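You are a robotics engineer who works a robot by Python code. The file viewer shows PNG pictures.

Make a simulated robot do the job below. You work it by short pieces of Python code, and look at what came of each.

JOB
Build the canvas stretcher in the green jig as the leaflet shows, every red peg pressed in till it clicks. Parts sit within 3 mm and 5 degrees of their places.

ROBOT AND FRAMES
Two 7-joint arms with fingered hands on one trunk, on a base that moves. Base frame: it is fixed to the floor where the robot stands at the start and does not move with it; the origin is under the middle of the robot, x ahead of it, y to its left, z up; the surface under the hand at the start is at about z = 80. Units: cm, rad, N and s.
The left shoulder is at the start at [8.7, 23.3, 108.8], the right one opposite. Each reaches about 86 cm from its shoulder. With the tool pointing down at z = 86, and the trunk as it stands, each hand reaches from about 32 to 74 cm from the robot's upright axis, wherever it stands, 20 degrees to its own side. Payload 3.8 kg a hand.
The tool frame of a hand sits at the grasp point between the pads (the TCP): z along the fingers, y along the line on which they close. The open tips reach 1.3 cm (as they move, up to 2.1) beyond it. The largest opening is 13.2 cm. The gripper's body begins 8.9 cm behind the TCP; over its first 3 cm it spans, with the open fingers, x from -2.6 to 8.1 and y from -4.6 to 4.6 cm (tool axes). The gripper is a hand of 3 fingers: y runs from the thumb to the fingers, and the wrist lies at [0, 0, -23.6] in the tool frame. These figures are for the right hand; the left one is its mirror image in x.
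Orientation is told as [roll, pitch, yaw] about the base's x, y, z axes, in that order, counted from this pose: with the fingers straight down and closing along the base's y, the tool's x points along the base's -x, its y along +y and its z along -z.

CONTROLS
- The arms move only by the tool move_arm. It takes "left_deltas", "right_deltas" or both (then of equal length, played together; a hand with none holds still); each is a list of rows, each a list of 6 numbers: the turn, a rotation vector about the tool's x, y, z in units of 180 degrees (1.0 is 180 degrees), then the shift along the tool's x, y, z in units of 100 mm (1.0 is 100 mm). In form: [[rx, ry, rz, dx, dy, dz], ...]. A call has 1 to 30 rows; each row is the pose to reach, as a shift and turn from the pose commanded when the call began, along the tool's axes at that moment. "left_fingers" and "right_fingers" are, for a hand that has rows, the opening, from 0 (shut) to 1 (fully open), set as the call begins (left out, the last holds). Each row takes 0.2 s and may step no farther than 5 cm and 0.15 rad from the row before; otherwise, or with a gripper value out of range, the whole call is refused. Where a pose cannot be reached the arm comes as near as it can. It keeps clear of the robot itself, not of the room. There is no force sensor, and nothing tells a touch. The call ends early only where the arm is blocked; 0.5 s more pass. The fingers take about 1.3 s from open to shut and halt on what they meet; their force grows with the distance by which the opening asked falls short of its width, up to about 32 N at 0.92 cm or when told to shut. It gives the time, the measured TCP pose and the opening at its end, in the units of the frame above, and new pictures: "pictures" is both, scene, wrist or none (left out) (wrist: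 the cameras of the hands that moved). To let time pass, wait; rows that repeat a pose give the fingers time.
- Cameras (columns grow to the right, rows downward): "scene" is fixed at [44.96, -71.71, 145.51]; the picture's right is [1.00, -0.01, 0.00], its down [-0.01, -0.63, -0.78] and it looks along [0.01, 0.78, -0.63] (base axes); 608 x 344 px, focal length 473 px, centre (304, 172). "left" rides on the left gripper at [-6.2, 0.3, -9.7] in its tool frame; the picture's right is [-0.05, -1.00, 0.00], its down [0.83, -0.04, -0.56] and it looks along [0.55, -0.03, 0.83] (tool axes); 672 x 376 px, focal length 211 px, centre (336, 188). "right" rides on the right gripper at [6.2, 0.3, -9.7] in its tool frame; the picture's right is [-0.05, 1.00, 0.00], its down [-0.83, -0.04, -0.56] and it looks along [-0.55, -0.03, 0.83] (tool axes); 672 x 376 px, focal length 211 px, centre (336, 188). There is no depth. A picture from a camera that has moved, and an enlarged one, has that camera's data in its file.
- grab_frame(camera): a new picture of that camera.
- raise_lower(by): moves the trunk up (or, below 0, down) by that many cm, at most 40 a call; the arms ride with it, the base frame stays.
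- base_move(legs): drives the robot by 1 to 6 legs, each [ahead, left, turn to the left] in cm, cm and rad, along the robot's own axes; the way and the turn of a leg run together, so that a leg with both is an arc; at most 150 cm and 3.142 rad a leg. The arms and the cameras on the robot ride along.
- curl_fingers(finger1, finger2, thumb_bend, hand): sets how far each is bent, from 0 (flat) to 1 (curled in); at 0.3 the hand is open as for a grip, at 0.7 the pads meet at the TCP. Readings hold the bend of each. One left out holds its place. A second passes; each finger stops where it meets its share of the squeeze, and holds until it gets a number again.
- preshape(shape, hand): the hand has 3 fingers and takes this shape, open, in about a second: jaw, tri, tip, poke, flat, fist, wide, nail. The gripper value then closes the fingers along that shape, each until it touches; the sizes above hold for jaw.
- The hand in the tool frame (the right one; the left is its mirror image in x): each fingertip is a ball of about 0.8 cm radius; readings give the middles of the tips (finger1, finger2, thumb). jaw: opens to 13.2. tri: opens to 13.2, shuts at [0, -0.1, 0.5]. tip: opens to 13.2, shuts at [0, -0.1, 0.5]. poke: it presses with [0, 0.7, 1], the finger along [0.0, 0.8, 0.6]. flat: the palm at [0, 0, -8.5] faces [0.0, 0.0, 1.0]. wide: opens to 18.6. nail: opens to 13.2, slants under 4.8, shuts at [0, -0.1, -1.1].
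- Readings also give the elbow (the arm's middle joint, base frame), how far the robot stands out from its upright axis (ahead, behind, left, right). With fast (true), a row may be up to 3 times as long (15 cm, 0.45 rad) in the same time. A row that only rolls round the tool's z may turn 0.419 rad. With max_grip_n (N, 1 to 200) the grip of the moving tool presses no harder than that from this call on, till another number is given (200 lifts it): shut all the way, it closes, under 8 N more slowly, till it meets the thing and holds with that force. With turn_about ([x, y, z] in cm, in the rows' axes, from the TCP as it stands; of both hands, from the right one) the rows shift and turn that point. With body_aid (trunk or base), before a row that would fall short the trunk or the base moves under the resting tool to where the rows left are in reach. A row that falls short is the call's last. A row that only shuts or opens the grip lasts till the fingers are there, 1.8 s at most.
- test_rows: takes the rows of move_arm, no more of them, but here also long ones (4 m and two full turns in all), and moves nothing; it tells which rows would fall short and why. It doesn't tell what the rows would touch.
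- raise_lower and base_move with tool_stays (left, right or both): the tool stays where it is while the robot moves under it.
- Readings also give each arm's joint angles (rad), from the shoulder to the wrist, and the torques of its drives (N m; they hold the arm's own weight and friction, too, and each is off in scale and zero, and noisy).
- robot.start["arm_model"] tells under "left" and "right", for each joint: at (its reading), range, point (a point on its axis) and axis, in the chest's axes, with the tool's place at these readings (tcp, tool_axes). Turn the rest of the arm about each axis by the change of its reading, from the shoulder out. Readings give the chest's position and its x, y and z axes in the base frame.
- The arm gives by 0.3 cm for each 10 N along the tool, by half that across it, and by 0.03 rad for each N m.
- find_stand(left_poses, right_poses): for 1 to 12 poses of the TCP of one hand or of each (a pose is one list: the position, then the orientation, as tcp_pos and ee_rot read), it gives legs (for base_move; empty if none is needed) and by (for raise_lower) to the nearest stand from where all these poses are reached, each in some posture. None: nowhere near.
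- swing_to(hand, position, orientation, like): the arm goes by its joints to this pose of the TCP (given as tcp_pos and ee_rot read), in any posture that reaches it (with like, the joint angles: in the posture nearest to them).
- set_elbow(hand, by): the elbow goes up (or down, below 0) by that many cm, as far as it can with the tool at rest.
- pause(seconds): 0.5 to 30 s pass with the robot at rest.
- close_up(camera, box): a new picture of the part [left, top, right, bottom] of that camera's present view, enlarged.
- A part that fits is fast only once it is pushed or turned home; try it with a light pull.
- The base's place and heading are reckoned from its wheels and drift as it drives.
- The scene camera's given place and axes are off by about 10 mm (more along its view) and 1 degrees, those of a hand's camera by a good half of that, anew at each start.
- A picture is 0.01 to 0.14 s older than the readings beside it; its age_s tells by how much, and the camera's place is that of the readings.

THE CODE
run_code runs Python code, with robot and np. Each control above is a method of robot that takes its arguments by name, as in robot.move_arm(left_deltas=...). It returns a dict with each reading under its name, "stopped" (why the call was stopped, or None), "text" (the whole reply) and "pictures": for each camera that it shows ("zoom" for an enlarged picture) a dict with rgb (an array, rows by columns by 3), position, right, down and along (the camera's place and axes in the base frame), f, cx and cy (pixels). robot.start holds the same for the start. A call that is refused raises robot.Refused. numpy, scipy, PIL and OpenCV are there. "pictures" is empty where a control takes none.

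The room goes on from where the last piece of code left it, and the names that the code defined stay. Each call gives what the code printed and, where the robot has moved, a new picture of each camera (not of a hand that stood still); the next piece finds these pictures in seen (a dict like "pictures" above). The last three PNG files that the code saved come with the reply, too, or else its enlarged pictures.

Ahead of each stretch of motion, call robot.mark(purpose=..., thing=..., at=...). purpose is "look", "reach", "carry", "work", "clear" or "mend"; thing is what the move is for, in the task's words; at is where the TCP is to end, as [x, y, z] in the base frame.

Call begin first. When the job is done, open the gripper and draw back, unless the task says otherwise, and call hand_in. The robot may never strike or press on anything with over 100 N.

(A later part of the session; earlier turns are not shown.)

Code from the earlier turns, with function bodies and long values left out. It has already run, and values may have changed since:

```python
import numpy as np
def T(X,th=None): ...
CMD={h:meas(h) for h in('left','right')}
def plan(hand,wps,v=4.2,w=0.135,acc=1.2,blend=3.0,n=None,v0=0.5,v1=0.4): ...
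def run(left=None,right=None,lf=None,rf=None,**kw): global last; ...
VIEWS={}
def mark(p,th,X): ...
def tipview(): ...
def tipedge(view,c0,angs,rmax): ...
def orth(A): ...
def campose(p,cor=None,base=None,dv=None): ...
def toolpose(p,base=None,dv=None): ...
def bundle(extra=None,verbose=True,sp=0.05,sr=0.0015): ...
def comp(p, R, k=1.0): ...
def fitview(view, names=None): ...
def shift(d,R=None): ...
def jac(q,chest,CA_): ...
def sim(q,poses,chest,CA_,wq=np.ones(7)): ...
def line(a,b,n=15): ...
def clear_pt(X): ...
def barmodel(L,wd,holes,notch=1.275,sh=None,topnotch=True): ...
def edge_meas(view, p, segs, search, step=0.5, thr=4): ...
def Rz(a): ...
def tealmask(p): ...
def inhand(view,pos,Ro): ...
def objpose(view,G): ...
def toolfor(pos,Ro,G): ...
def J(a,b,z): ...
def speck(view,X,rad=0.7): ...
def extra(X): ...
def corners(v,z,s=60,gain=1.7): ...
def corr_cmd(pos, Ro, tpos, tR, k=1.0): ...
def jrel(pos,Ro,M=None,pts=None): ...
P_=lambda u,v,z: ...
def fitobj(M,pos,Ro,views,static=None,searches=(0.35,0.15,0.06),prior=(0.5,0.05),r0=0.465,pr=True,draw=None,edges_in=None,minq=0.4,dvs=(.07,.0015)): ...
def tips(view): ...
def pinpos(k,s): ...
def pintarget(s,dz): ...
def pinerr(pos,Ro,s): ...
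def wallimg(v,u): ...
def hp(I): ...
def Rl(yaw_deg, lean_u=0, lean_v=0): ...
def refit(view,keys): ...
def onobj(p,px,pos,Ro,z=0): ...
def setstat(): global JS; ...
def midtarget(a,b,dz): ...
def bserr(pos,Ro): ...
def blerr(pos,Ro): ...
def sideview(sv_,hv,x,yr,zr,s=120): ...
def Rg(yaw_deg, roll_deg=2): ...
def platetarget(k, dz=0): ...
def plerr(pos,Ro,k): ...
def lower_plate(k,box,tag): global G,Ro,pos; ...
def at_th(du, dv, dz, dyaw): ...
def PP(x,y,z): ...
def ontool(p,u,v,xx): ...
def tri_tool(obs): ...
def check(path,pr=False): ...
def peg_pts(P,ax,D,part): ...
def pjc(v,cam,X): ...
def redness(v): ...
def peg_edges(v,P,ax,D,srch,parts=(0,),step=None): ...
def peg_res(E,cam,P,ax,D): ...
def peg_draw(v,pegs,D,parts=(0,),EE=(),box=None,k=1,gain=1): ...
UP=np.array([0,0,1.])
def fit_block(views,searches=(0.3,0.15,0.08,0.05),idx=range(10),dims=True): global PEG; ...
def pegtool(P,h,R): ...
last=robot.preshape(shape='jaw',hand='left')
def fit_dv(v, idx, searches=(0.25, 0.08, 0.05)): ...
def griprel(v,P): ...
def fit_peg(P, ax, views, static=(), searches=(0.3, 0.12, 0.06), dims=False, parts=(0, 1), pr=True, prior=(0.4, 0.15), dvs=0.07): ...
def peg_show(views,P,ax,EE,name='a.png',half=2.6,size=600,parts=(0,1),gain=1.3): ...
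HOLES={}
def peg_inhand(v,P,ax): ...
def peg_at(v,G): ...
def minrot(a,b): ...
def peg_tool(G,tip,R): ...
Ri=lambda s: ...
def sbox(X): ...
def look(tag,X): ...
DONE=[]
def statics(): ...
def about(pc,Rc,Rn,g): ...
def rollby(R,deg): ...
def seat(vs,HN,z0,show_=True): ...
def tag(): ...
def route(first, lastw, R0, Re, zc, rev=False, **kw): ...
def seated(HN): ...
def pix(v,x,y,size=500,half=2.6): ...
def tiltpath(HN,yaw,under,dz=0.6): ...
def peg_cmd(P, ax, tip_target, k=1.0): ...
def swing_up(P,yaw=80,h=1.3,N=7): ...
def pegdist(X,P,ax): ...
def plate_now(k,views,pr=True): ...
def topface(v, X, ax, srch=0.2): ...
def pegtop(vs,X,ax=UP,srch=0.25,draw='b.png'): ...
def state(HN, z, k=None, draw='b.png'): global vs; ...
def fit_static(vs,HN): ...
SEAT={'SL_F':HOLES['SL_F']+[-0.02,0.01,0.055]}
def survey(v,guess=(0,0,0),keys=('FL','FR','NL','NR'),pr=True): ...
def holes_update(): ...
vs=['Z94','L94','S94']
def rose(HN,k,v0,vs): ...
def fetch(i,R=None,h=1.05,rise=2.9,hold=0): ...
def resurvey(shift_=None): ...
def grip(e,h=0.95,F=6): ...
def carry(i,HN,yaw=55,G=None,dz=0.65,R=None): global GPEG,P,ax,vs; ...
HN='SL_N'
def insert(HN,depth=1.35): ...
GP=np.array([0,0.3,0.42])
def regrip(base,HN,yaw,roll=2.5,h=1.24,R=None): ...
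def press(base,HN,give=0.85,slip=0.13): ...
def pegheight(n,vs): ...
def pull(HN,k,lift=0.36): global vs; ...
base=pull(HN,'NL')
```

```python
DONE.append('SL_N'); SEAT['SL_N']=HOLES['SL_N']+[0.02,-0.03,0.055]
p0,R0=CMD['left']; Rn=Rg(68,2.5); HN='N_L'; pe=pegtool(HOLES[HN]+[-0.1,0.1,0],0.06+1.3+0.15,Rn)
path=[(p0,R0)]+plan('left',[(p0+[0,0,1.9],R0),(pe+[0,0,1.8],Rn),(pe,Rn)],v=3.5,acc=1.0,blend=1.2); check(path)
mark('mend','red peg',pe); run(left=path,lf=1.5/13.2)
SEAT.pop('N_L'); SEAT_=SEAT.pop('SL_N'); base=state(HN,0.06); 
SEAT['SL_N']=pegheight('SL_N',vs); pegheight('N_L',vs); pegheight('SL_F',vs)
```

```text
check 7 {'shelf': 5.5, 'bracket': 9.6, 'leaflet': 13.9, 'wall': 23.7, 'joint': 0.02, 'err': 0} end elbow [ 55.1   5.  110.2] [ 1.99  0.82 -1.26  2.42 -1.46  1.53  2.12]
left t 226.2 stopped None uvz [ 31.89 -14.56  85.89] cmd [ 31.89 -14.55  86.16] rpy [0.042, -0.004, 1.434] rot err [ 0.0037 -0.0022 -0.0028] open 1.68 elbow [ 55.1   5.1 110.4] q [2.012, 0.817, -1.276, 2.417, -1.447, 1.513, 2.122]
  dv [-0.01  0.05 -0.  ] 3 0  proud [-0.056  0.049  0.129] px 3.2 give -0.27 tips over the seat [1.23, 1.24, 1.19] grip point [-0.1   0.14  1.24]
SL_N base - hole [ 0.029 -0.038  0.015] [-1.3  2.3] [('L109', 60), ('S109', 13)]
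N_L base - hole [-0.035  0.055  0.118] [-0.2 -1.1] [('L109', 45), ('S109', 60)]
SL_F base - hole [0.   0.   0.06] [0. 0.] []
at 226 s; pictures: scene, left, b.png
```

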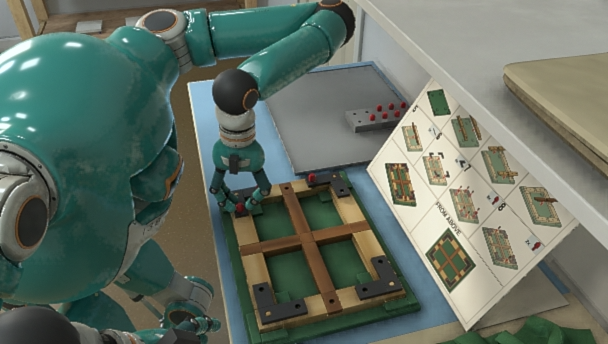

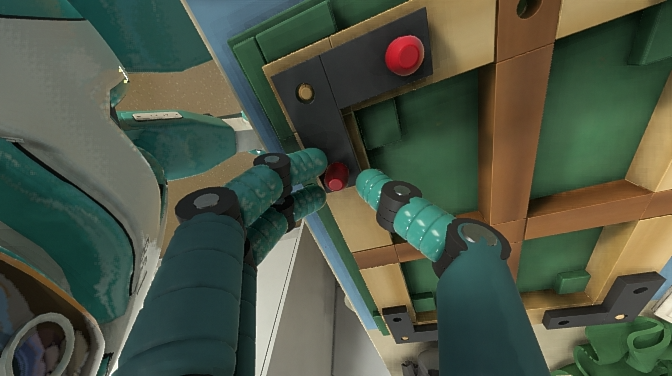

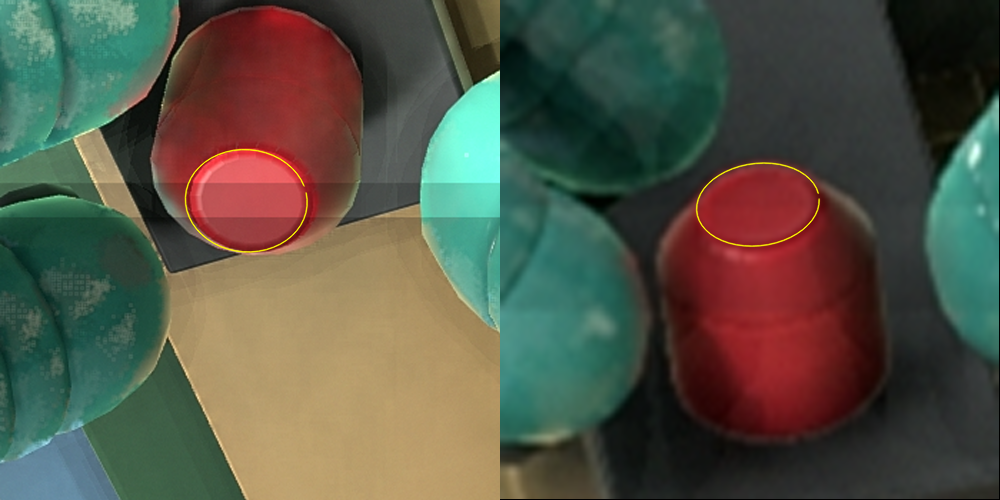

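```python
path=[shift((0,0,0.12))]*2+[shift((0,0,-h)) for h in(0.1,0.6,1.1,1.45)]
mark('work','red peg',path[-1][0]); run(left=path,lf=0,max_grip_n=8); print(last['left_fingertips'],np.round(last['left_joint torques'],1))
base=state(HN,0.03); pegheight('N_L',vs); pegheight('SL_N',vs)
```

```text
left t 227.8 stopped None uvz [ 31.98 -14.74  85.56] cmd [ 31.89 -14.55  84.71] rpy [0.035, 0.001, 1.435] rot err [-0.0022 -0.0084 -0.0018] open 0.37 elbow [ 55.1   4.9 110. ] q [2.002, 0.813, -1.283, 2.417, -1.473, 1.511, 2.122]
[[-1.16, 0.76, 0.54], [1.14, 0.77, 0.46], [-0.04, -0.99, 0.31]] [ 6.9  0.6  0.2 -0.8 -0.3 -0.8  0. ]
  dv [ 0.01  0.05 -0.03] 3 1  proud [ 0.043 -0.07   0.064] px 2.9 give 0.83 tips over the seat [0.78, 0.86, 0.95] grip point [ 0.02 -0.05  0.88]
N_L base - hole [ 0.03  -0.013  0.038] [-0.4 -1.5] [('L110', 19), ('S110', 15)]
SL_N base - hole [ 0.021 -0.059 -0.048] [-2.1  2.3] [('L110', 60), ('S110', 6)]
at 228 s; pictures: scene, left, b.png
```

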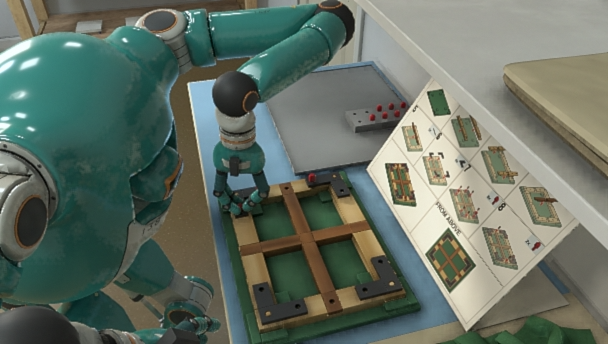

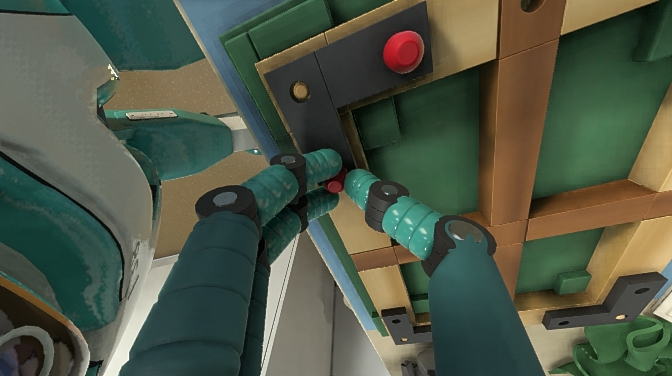

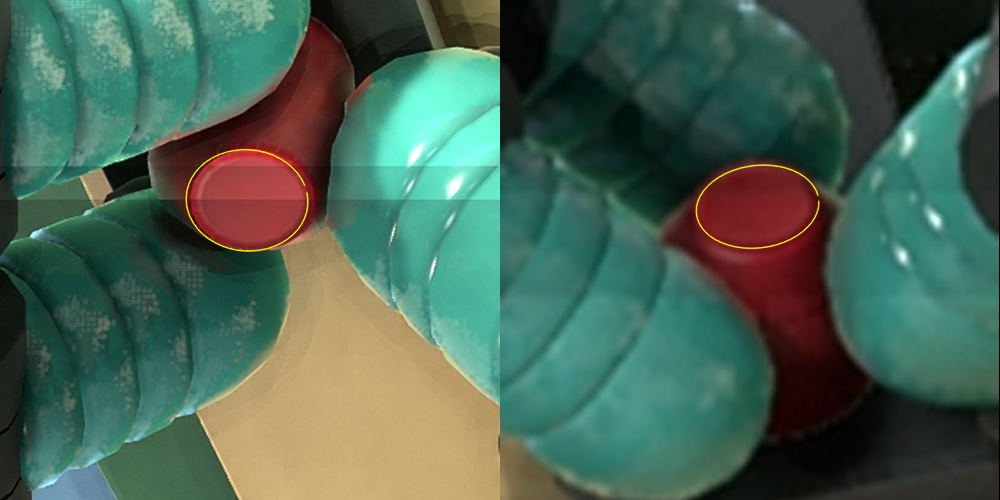

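```python
path=[shift((0,0,0.55)),shift((0,0,1.0))]
mark('clear','red peg',path[-1][0]); run(left=path)
SEAT['N_L']=HOLES['N_L']+[0,0,0.05]
EG=fetch(1,hold=1); n=resurvey()
```

```text
left t 228.6 stopped None uvz [ 31.82 -14.61  85.64] cmd [ 31.89 -14.55  85.71] rpy [0.043, -0.001, 1.436] rot err [ 0.0009 -0.0008 -0.0008] open 0.16 elbow [ 55.1   5.  109.8] q [2.004, 0.815, -1.278, 2.416, -1.461, 1.513, 2.121]
check 15 {'shelf': 3.4, 'bracket': 6.2, 'leaflet': 3.8, 'wall': 8.5, 'joint': 0.07, 'err': 0} end elbow [ 48.3  31.  112.2] [ 1.62  1.65 -1.23  1.67 -1.41  1.43  0.19]
left t 232.8 stopped None uvz [68.85 10.28 84.12] cmd [68.93 10.37 84.28] rpy [0.017, 0.0, 1.123] rot err [-0.0002 -0.0004  0.0003] open 2.17 elbow [ 48.4  31.2 111.9] q [1.651, 1.655, -1.26, 1.679, -1.407, 1.424, 0.19]
dv [-0.011  0.053  0.099] [(1, 60), (2, 60), (3, 60), (4, 57), (7, 60), (8, 53)]
grip point - peg base [-0.08 -0.04  0.99] tips [[-0.48, 1.84, 0.94], [-1.96, 0.01, 0.94], [1.69, -1.55, 0.96]] radial [1.9, 1.96, 2.29]
moved [('FL', [-0.01, 0.05], 0.005), ('FR', [-0.0, 0.0], 0.0), ('NL', [0.0, -0.01], -0.002), ('NR', [-0.0, 0.0], 0.0), ('BL', [-0.0, 0.0], 0.0)]
pegs (a flush one reads z 0.065) [('SL_F', [-0.05, 0.01, 0.07]), ('N_L', [0.0, -0.0, 0.11]), ('SL_N', [0.0, -0.0, 0.03])]
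at 233 s; pictures: scene, left, c.png, a.png
```

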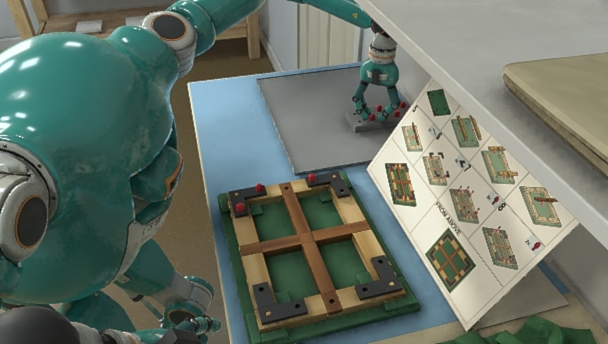

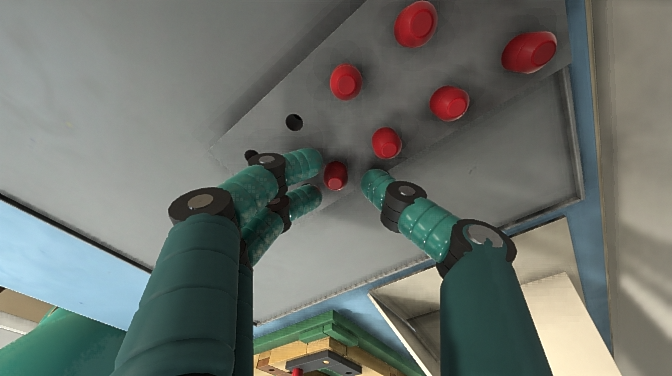

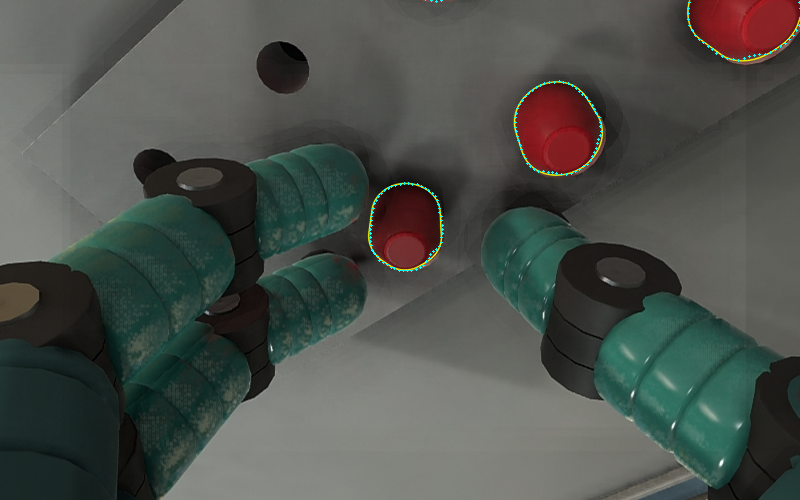

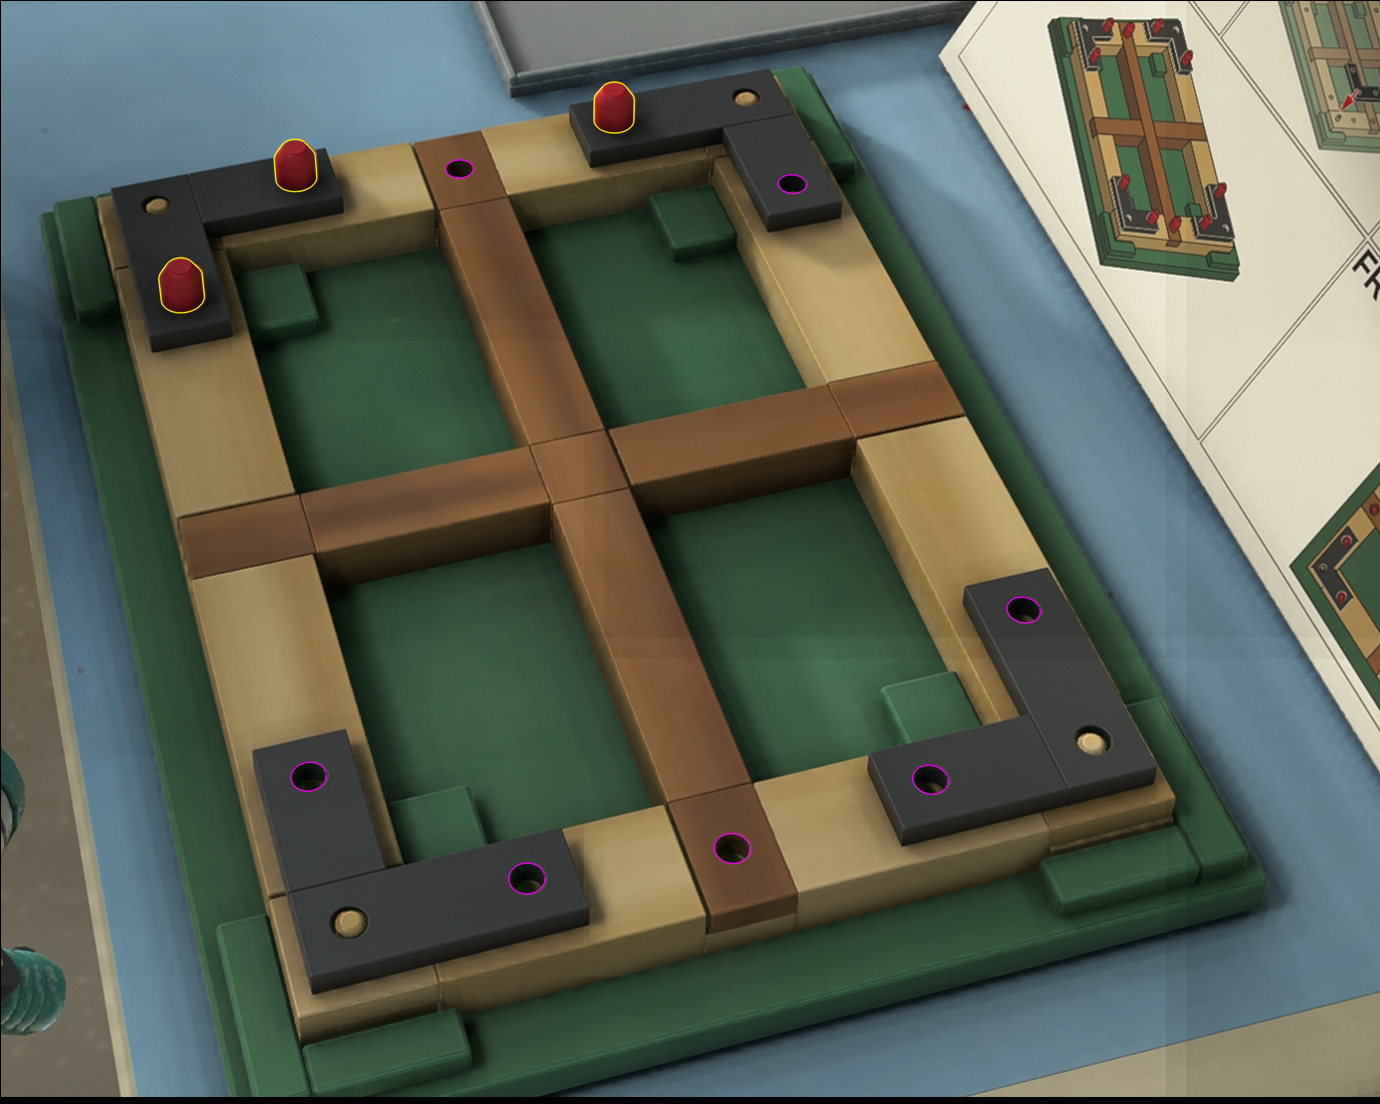

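```python
G0=(np.array([0.02,0.28,1.38]),np.array([0.01,0.085,-0.996]))
grip(EG); HN='F_L'; carry(1,HN,55)
```

```text
left t 234.2 stopped None uvz [69.12 10.3  84.08] cmd [68.99 10.41 84.24] rpy [0.017, 0.0, 1.123] rot err [-0.0002 -0.0004  0.0003] open 0.4 elbow [ 48.5  31.2 112. ] q [1.649, 1.655, -1.26, 1.674, -1.408, 1.422, 0.187]
[[-1.22, 1.13, 0.5], [1.17, 0.92, 0.55], [-0.06, -0.98, 0.33]]
check 12 {'shelf': 3.1, 'bracket': 5.2, 'leaflet': 2.8, 'wall': 8.5, 'joint': 0.37, 'err': 0} end elbow [ 55.4  14.4 110.8] [ 1.92  1.1  -1.24  1.91 -1.39  1.61  1.1 ]
left t 237.0 stopped None uvz [ 52.59 -14.7   87.75] cmd [ 52.44 -14.53  87.79] rpy [0.089, 0.014, 1.213] rot err [-0.0024  0.005   0.0029] open 0.47 elbow [ 55.6  14.3 110.4] q [1.906, 1.093, -1.223, 1.895, -1.395, 1.621, 1.094]
[[-1.22, 1.01, 0.45], [1.17, 0.92, 0.55], [-0.06, -0.98, 0.33]]
  dv [-0.02  0.12 -0.09] 5 3  peg base [ 52.219 -14.364  86.304] tip [ 52.097 -14.303  84.758] tilt deg [ 4.5 -2.3] sd [0.007 0.01  0.012 0.005 0.009] dv [-0.04  0.11 -0.11] []
   [('Z113', 0, 33, 0.01), ('Z113', 1, 9, 0.007), ('L113', 0, 32, 0.009), ('L113', 1, 8, 0.016), ('S113', 0, 20, 0.032), ('S113', 1, 35, 0.008)] static [0.5 0.7 0.7 0.2 0.1]
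[[0.012, 0.298, 1.365], [0.002, 0.002, -1.0]] tip - hole [-0.001  0.026  0.518]
at 237 s; pictures: scene, left, a.png
```

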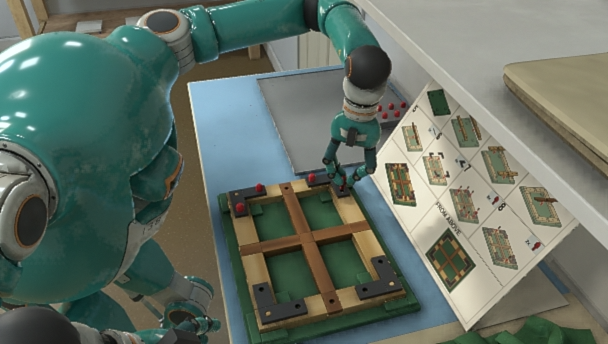

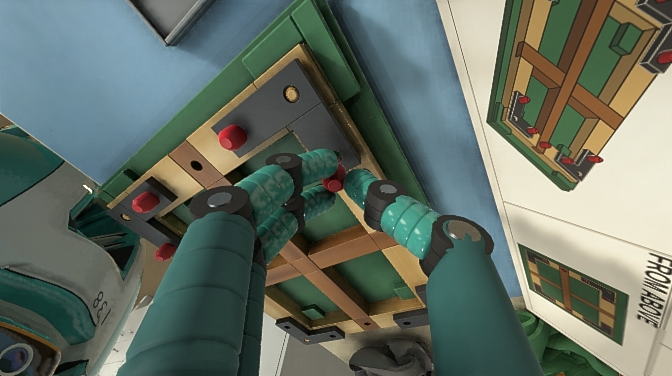

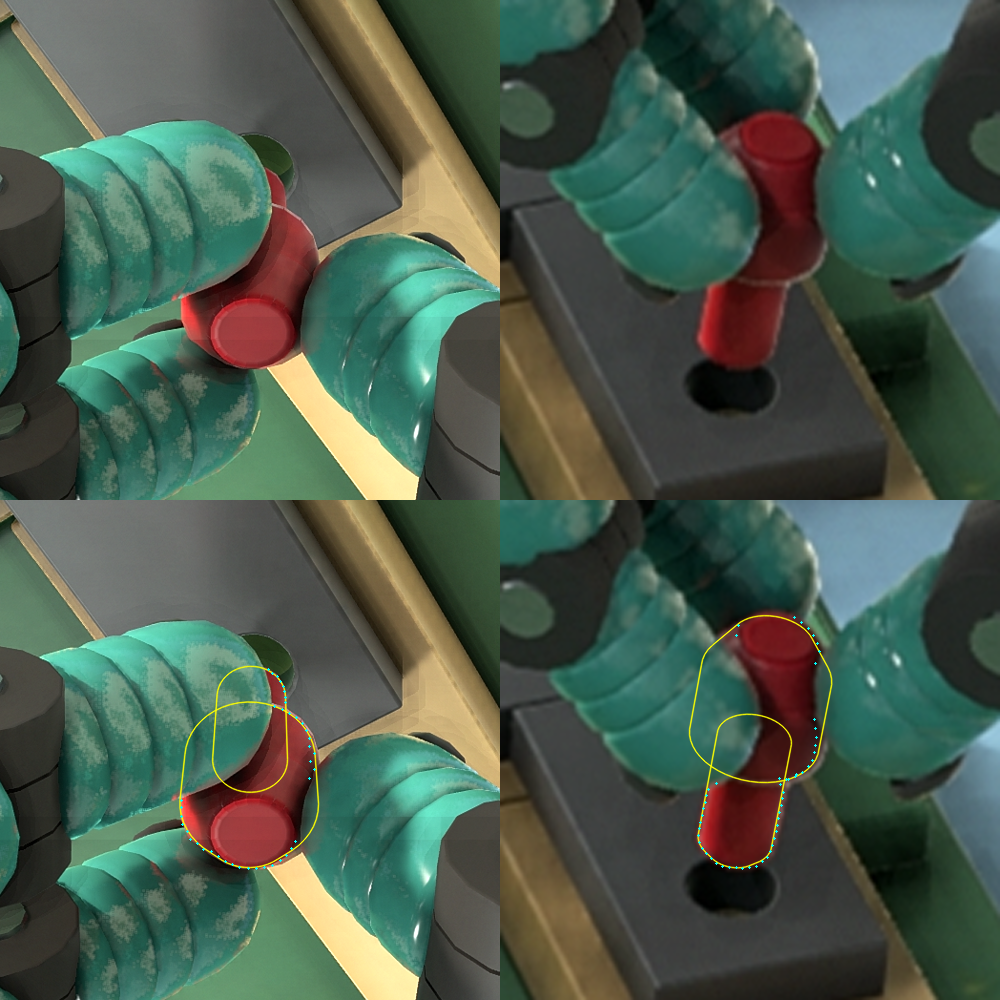

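```python
base=insert(HN)
if 0.2<base[2]-HOLES[HN][2]<0.85 and np.hypot(*(base-HOLES[HN])[:2])<0.3: base=regrip(base,HN,55,h=1.3)
```

```text
left t 238.2 stopped None uvz [ 52.22 -14.51  85.98] cmd [ 52.24 -14.46  85.96] rpy [0.013, 0.006, 1.208] rot err [-0.0066 -0.0001 -0.0017] open 0.31 elbow [ 55.4  14.9 109.7] q [1.876, 1.114, -1.234, 1.981, -1.485, 1.564, 1.147]
[[-1.17, 0.97, 0.35], [1.19, 1.0, 0.64], [-0.06, -0.98, 0.33]]
  dv [0.15 0.03 0.16] 5 3  proud [-0.011 -0.046  0.587] px 1.5 give 0.19 tips over the seat [1.56, 1.28, 1.56] grip point [ 0.03 -0.02  1.49]
left t 239.2 stopped None uvz [ 52.35 -14.42  86.56] cmd [ 52.28 -14.41  86.66] rpy [0.043, -0.002, 1.209] rot err [ 0.0016 -0.0013 -0.0009] open 1.24 elbow [ 55.3  14.7 110.1] q [1.887, 1.105, -1.23, 1.955, -1.456, 1.59, 1.134]
  dv [0.05 0.03 0.04] 5 3  proud [-0.009 -0.017  0.593] px 2.5 give -0.06 tips over the seat [1.94, 1.77, 1.9] grip point [0.05 0.11 1.95]
at 239 s; pictures: scene, left, b.png
```

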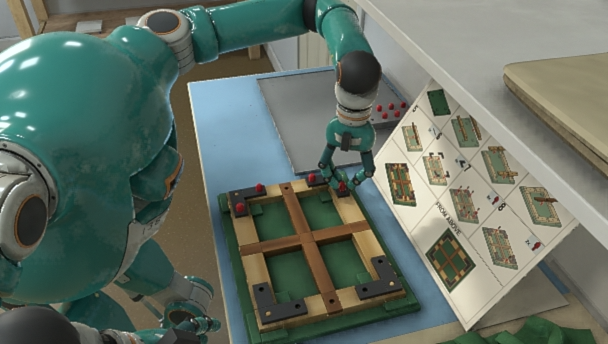

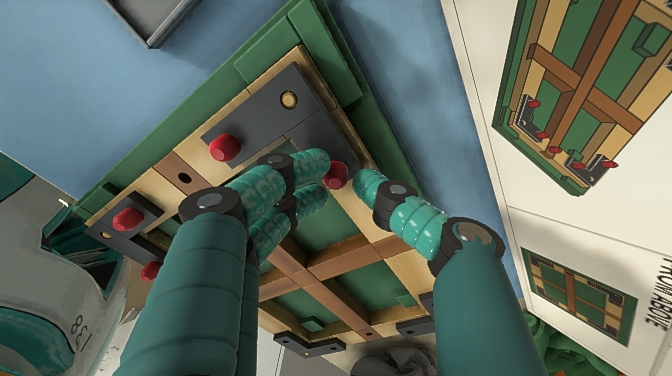

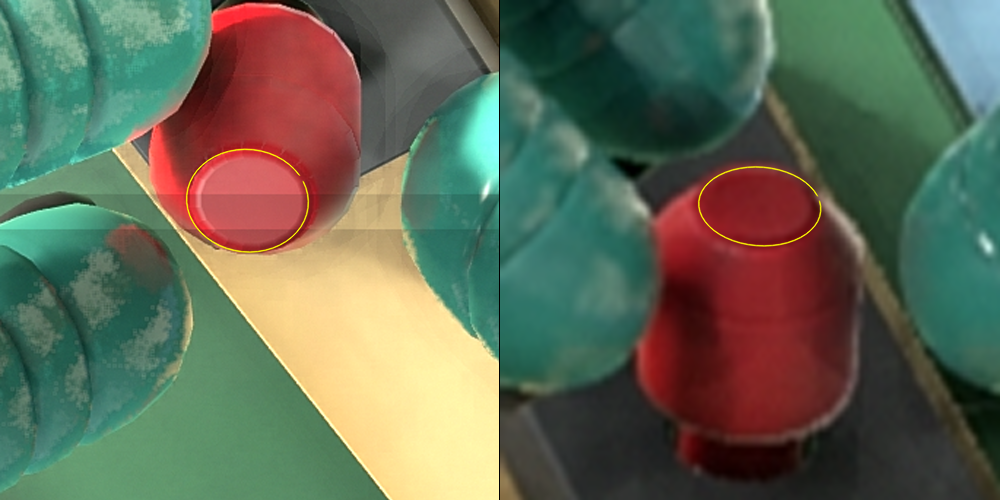

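```python
def press(base,HN,give=0.9,slip=0.2,hg=1.26):
    t,R=toolpose(VIEWS[vs[0]]); g=(t-CMD['left'][0])[2]; gp_=T(t+R@GP); d0=np.clip(gp_[2]-base[2]-hg,-0.1,0.25)
    dz=base[2]-HOLES[HN][2]+slip+give-g+d0
    e=gp_-(np.r_[(base[:2]+HOLES[HN][:2])/2,0]+[-0.06,0.07,0]); d=np.where(abs(e[:2])>0.08,-e[:2]*0.7,0)
    path=[shift((d[0],d[1],-d0-0.04))]*2+[shift((d[0],d[1],-d0-(dz-d0)*s)) for s in(0.1,0.35,0.62,0.85,1)]
    mark('work','red peg',path[-1][0]); run(left=path,lf=0,max_grip_n=8); print(last['left_fingertips'],np.round(last['left_joint torques'],1))
    return state(HN,0.05)
base=press(base,HN); pegheight(HN,vs)
```

```text
left t 240.8 stopped None uvz [ 52.4  -14.69  85.46] cmd [ 52.2  -14.41  84.81] rpy [0.034, 0.002, 1.209] rot err [-0.0053 -0.0083 -0.0009] open 0.22 elbow [ 55.5  14.7 108.9] q [1.868, 1.098, -1.237, 1.958, -1.484, 1.571, 1.136]
[[-1.21, 0.77, 0.52], [1.13, 0.95, 0.5], [0.02, -0.91, 0.43]] [ 6.   1.9  1.2 -0.6  0.3 -0.5 -0. ]
  dv [-0.05  0.13  0.13] 5 3  proud [-0.011 -0.051  0.047] px 3.5 give 0.79 tips over the seat [0.86, 0.89, 0.89] grip point [ 0.04 -0.04  0.94]
F_L base - hole [-0.025 -0.013  0.047] [ 0.1 -1.4] [('L116', 23), ('S116', 16)]
at 241 s; pictures: scene, left, b.png
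```

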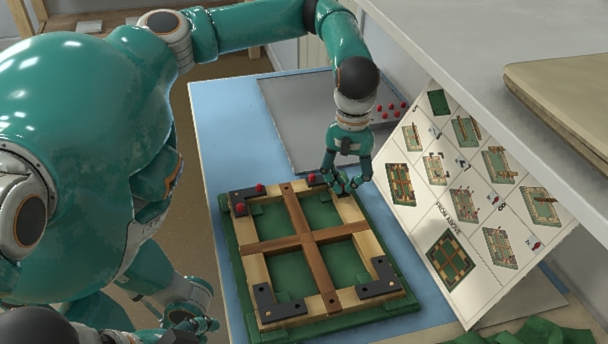

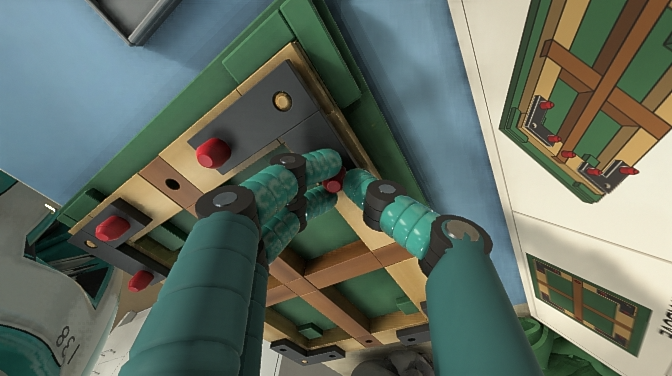

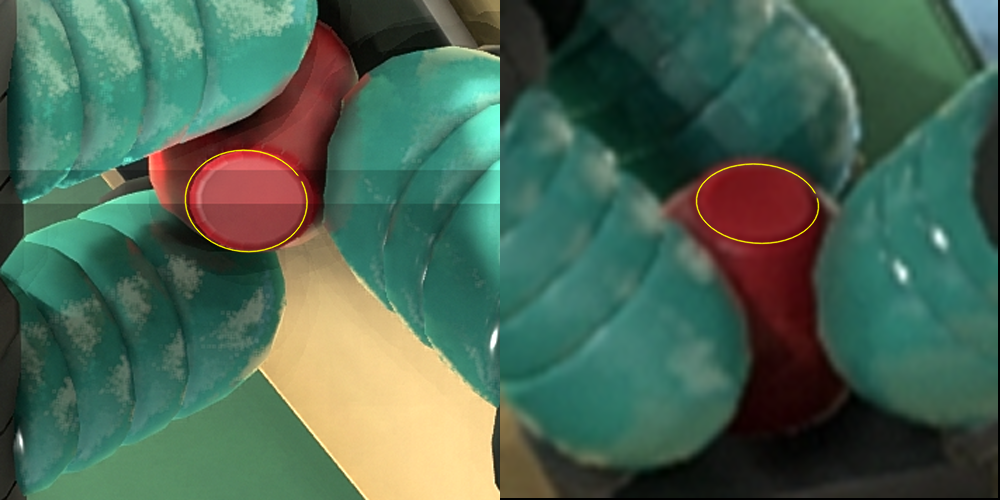

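```python
base=pull(HN,'FL',lift=0.33); pegheight(HN,vs)
```

```text
left t 241.5 stopped None uvz [ 52.28 -14.55  85.63] cmd [ 52.2  -14.41  85.92] rpy [0.039, -0.001, 1.209] rot err [-0.0007 -0.0047 -0.0009] open 0.07 elbow [ 55.5  14.6 109.5] q [1.873, 1.098, -1.234, 1.958, -1.473, 1.581, 1.138]
[[-1.21, 0.77, 0.52], [1.23, 0.92, 0.65], [-0.02, -1.03, 0.43]]
  dv [0.06 0.07 0.18] 5 3  proud [-0.03  -0.018  0.064] px 2.9 give -0.12 tips over the seat [1.08, 0.95, 1.1] grip point [-0.    0.01  1.16]
the part under the peg rose by 0.026 [0.029 0.056]
F_L base - hole [-0.043  0.004  0.046] [ 0.  -0.8] [('L117', 26), ('S117', 19)]
at 241 s; pictures: scene, b.png, a.png
```

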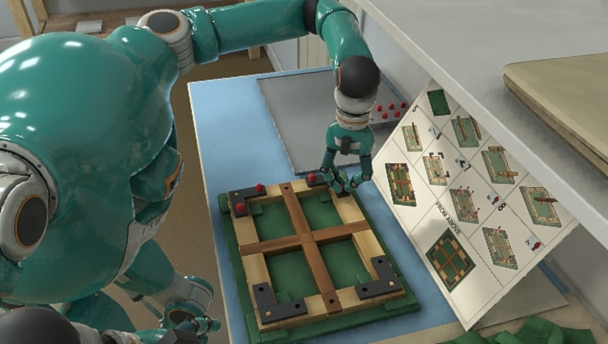

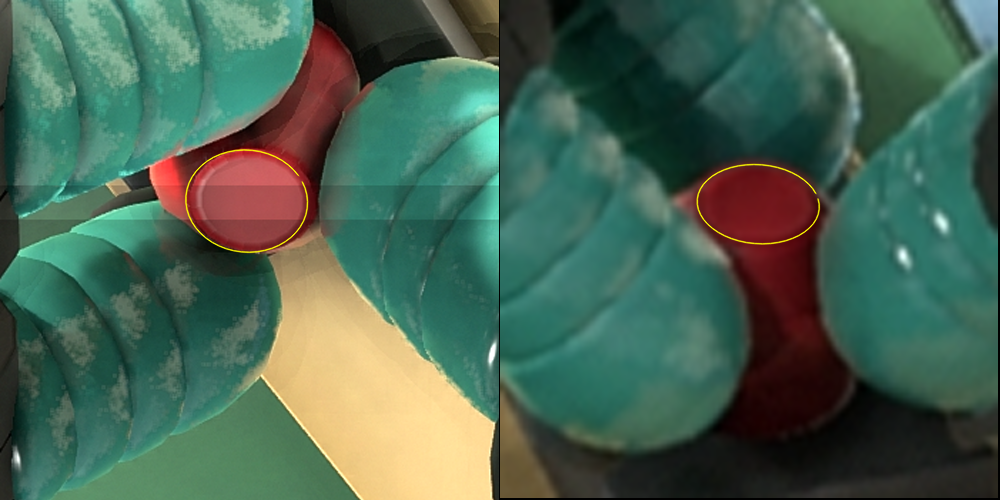

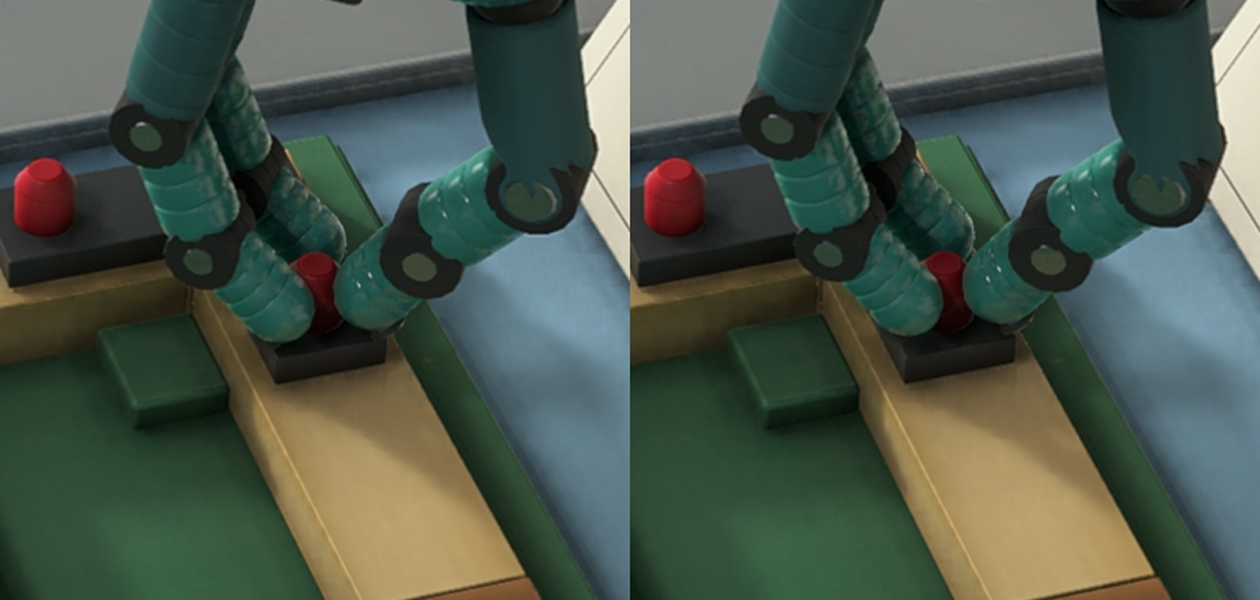

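```python
def finish(HN):
    DONE.append(HN); SEAT[HN]=HOLES[HN]+[-0.02,0,0.05]
finish(HN)
EG=fetch(7,hold=1); n=resurvey()
```

```text
check 13 {'shelf': 3.5, 'bracket': 3.8, 'leaflet': 3.1, 'wall': 5.2, 'joint': 0.39, 'err': 0} end elbow [ 48.4  30.9 111.9] [ 1.61  1.64 -1.24  1.51 -1.4   1.44  0.02]
left t 245.3 stopped None uvz [72.39 13.79 84.26] cmd [72.24 13.96 84.28] rpy [0.018, -0.005, 1.127] rot err [ 0.0047 -0.0017  0.0043] open 2.13 elbow [ 48.8  31.  111.5] q [1.592, 1.632, -1.215, 1.497, -1.408, 1.445, 0.03]
dv [-0.059  0.115 -0.054] [(2, 60), (3, 22), (4, 60), (7, 60), (8, 60), (9, 56)]
grip point - peg base [ 0.13 -0.05  0.98] tips [[-0.24, 1.84, 0.96], [-1.78, -0.04, 0.89], [1.81, -1.43, 0.9]] radial [1.86, 1.78, 2.31]
moved [('FL', [-0.02, 0.03], -0.001), ('FR', [-0.01, 0.01], 0.0), ('NL', [0.0, -0.0], 0.0), ('NR', [-0.0, -0.0], 0.0), ('BL', [-0.0, 0.0], 0.0)]
pegs (a flush one reads z 0.065) [('F_L', [-0.01, 0.0, 0.06]), ('SL_F', [-0.03, 0.01, 0.05]), ('N_L', [0.0, -0.0, 0.11]), ('SL_N', [0.0, -0.0, 0.03])]
at 245 s; pictures: scene, left, c.png, a.png
```

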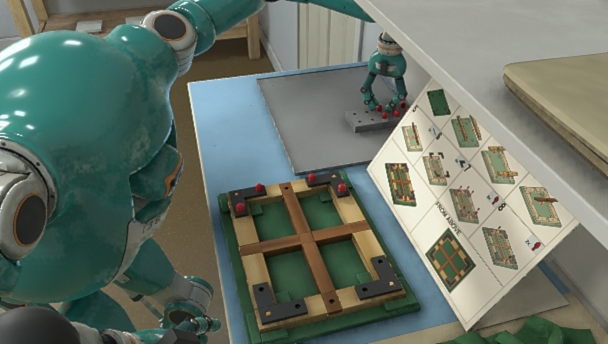

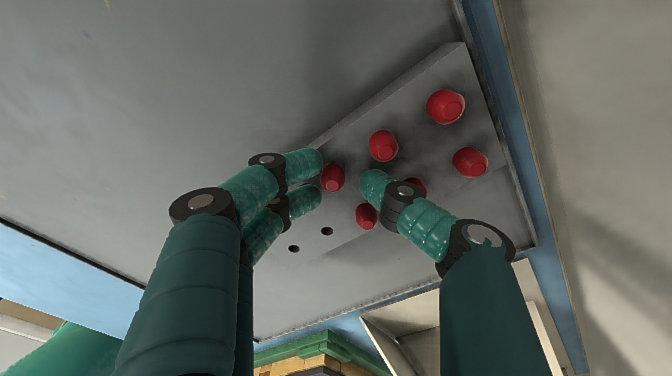

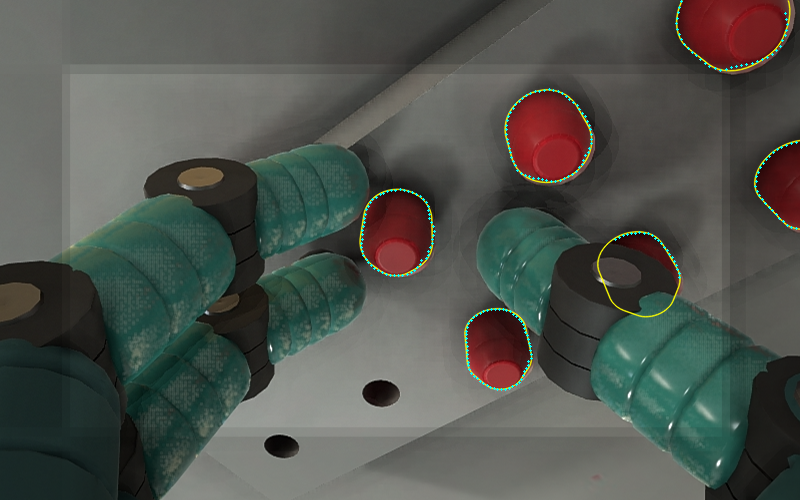

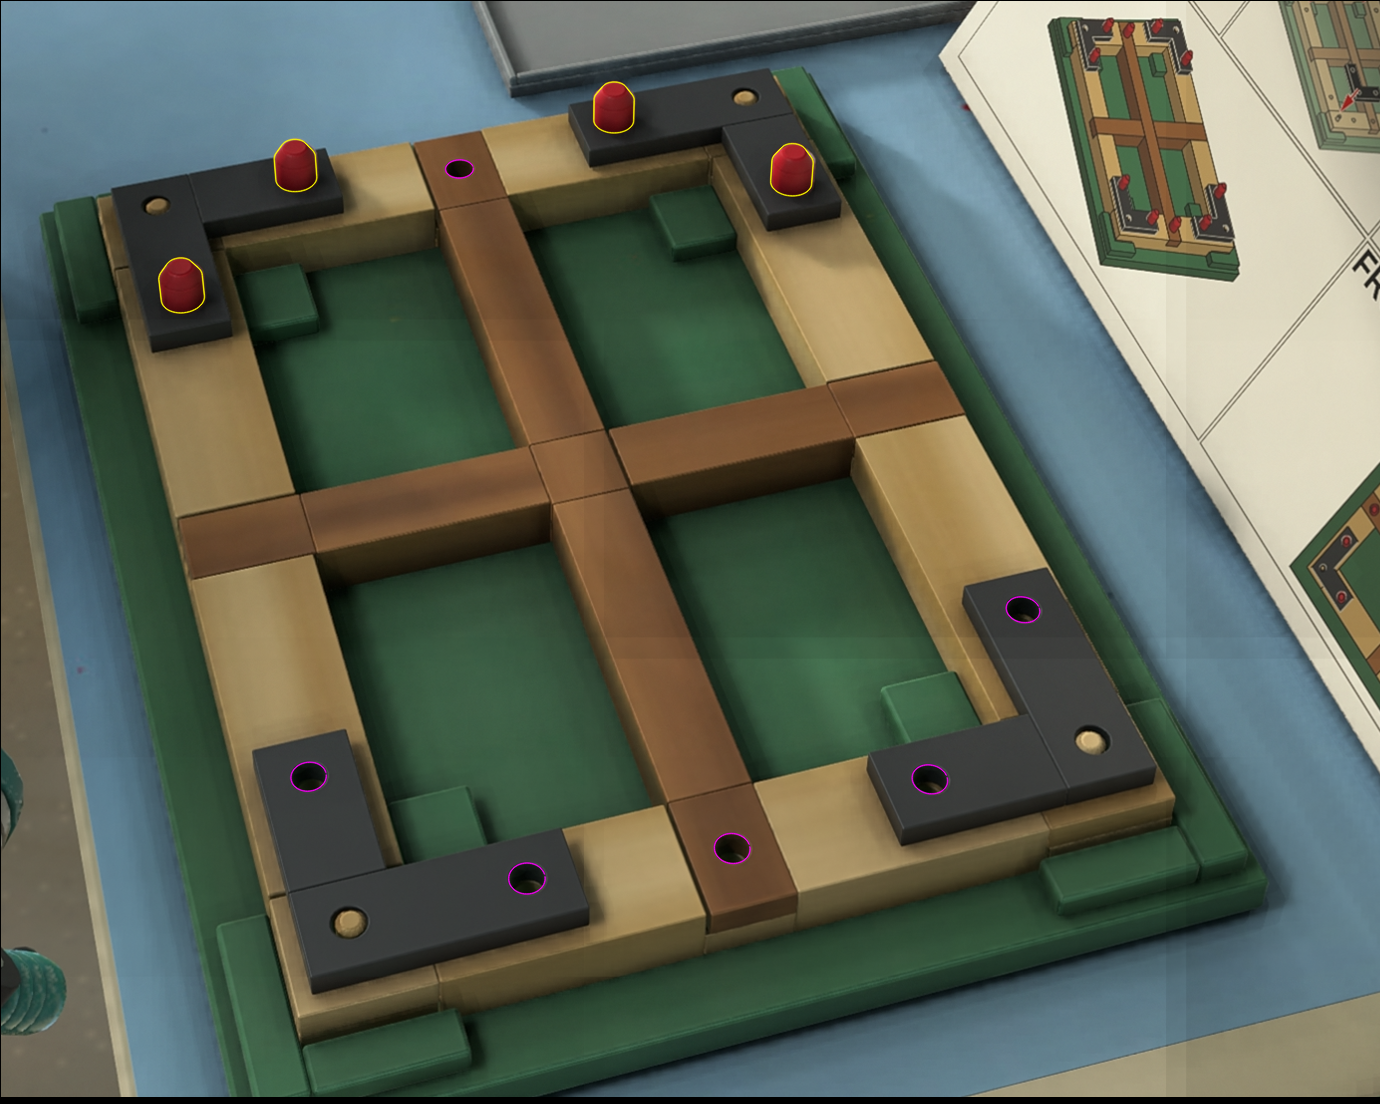

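```python
G0=(np.array([0.02,0.28,1.38]),np.array([0.01,0.05,-0.9987]))
grip(EG); HN='F_R'; carry(7,HN,42)
```

```text
left t 246.4 stopped None uvz [72.21 13.81 84.19] cmd [72.13 14.   84.25] rpy [0.018, -0.005, 1.127] rot err [ 0.0047 -0.0017  0.0043] open 0.51 elbow [ 48.5  30.9 111.8] q [1.59, 1.637, -1.215, 1.506, -1.408, 1.443, 0.033]
[[-1.17, 1.13, 0.54], [1.21, 0.97, 0.49], [-0.05, -1.17, 0.34]]
check 18 {'shelf': 3.4, 'bracket': 3.0, 'leaflet': 2.9, 'wall': 5.3, 'joint': 0.32, 'err': 0} end elbow [ 51.9  -4.4 109.6] [ 2.05  0.51 -1.26  1.21 -1.5   1.66  0.78]
left t 250.4 stopped None uvz [ 52.8  -33.51  87.65] cmd [ 52.68 -33.51  87.81] rpy [0.05, 0.011, 0.986] rot err [-0.0008  0.0005  0.0031] open 0.27 elbow [ 51.8  -4.6 109.6] q [2.058, 0.511, -1.276, 1.206, -1.492, 1.648, 0.777]
[[-1.17, 1.13, 0.54], [1.22, 0.79, 0.48], [0.01, -1.03, 0.44]]
  dv [-0.07  0.08  0.04] 2 0  peg base [ 52.442 -33.227  86.192] tip [ 52.295 -33.226  84.647] tilt deg [ 5.5 -0.1] sd [0.008 0.011 0.015 0.005 0.008] dv [-0.17 -0.02 -0.08] []
   [('Z120', 0, 33, 0.009), ('Z120', 1, 8, 0.009), ('L120', 0, 32, 0.006), ('L120', 1, 10, 0.014), ('S120', 0, 19, 0.024), ('S120', 1, 29, 0.007)] static [1.2 0.3]
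[[-0.053, 0.25, 1.394], [-0.059, -0.015, -0.998]] tip - hole [-0.124  0.052  0.407]
at 250 s; pictures: scene, left, a.png
```

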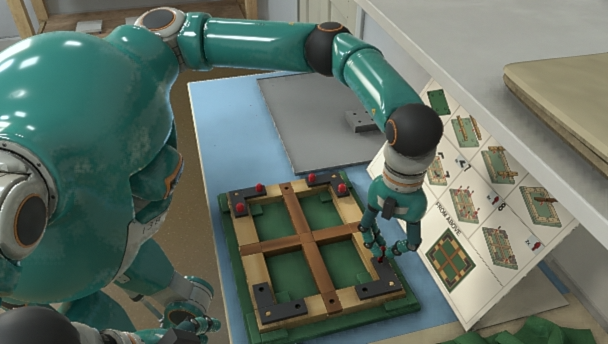

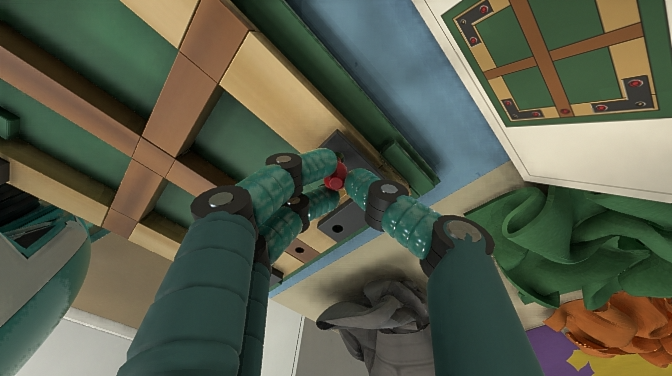

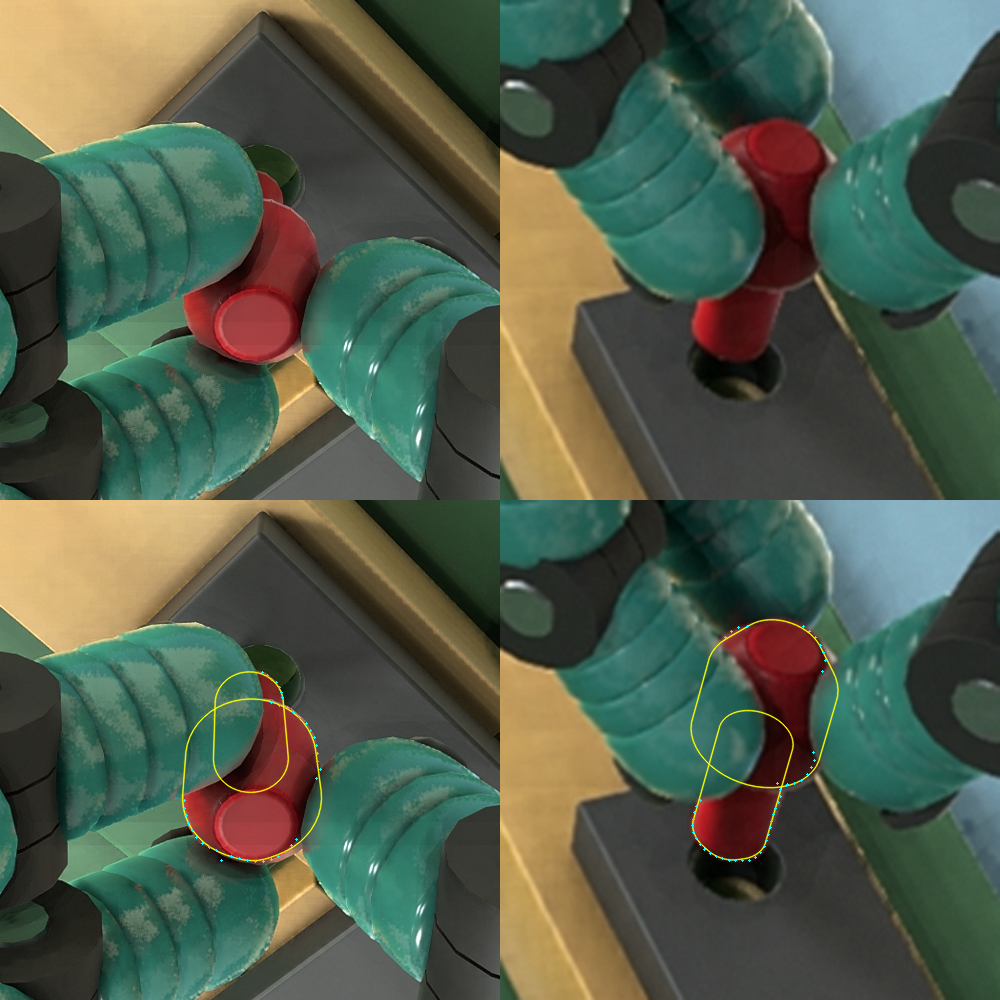

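```python
base=insert(HN)
```

```text
left t 251.9 stopped None uvz [ 52.53 -33.61  86.2 ] cmd [ 52.56 -33.56  86.07] rpy [0.0, -0.045, 0.987] rot err [-0.0001  0.002   0.0032] open 0.24 elbow [ 51.9  -4.4 109.4] q [2.053, 0.51, -1.311, 1.269, -1.555, 1.614, 0.834]
[[-1.19, 1.01, 0.54], [1.23, 0.67, 0.47], [0.05, -0.99, 0.44]]
  dv [0.02 0.05 0.06] 2 0  proud [ 0.054 -0.047  0.671] px 0.4 give 0.19 tips over the seat [1.53, 1.49, 1.58] grip point [-0.05 -0.06  1.6 ]
at 252 s; pictures: scene, left, b.png
```

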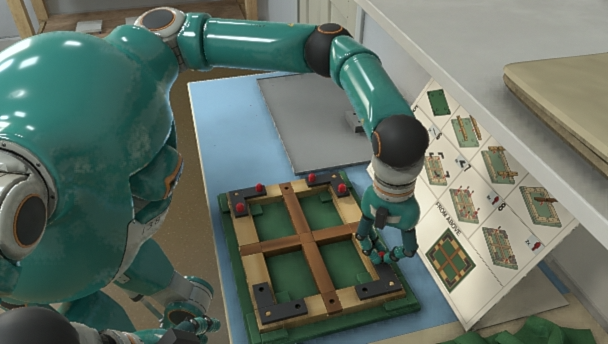

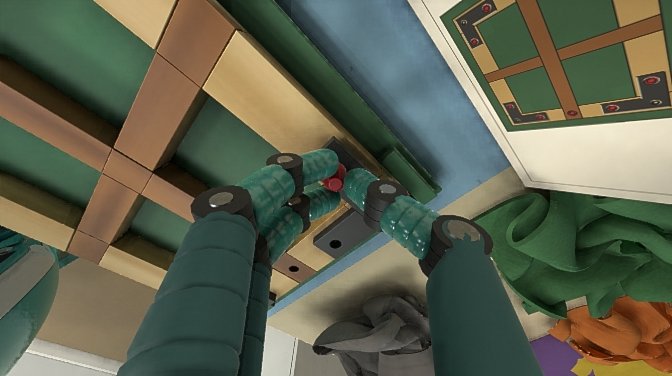

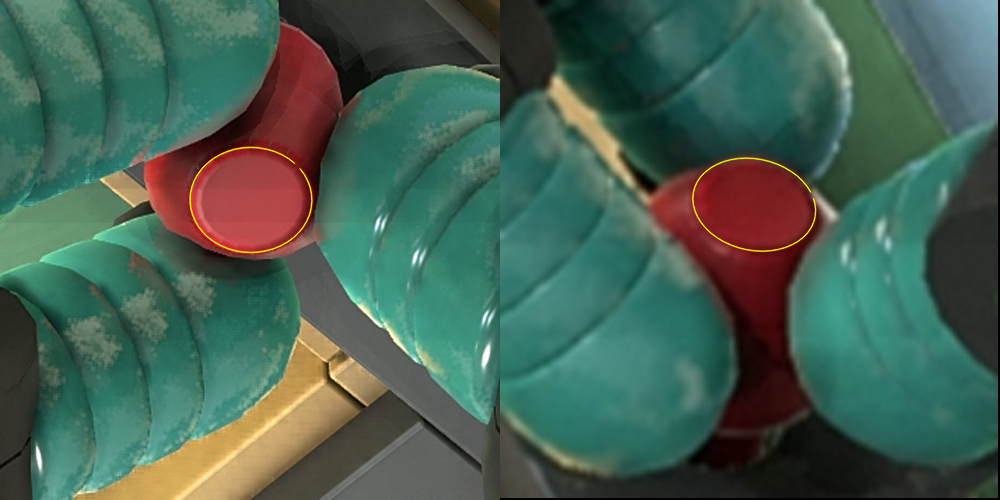

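```python
base=regrip(base,HN,42,h=1.3)
```

```text
left t 252.9 stopped None uvz [ 52.81 -33.43  86.64] cmd [ 52.55 -33.41  86.75] rpy [0.045, 0.001, 0.985] rot err [-0.0001  0.0017  0.002 ] open 1.28 elbow [ 51.8  -4.1 109.3] q [2.046, 0.51, -1.288, 1.22, -1.51, 1.632, 0.785]
  dv [-0.1   0.05  0.02] 3 0  proud [0.102 0.047 0.62 ] px 2.2 give -0.08 tips over the seat [1.95, 1.97, 2.02] grip point [0.1  0.16 2.02]
at 253 s; pictures: scene, left, b.png
```

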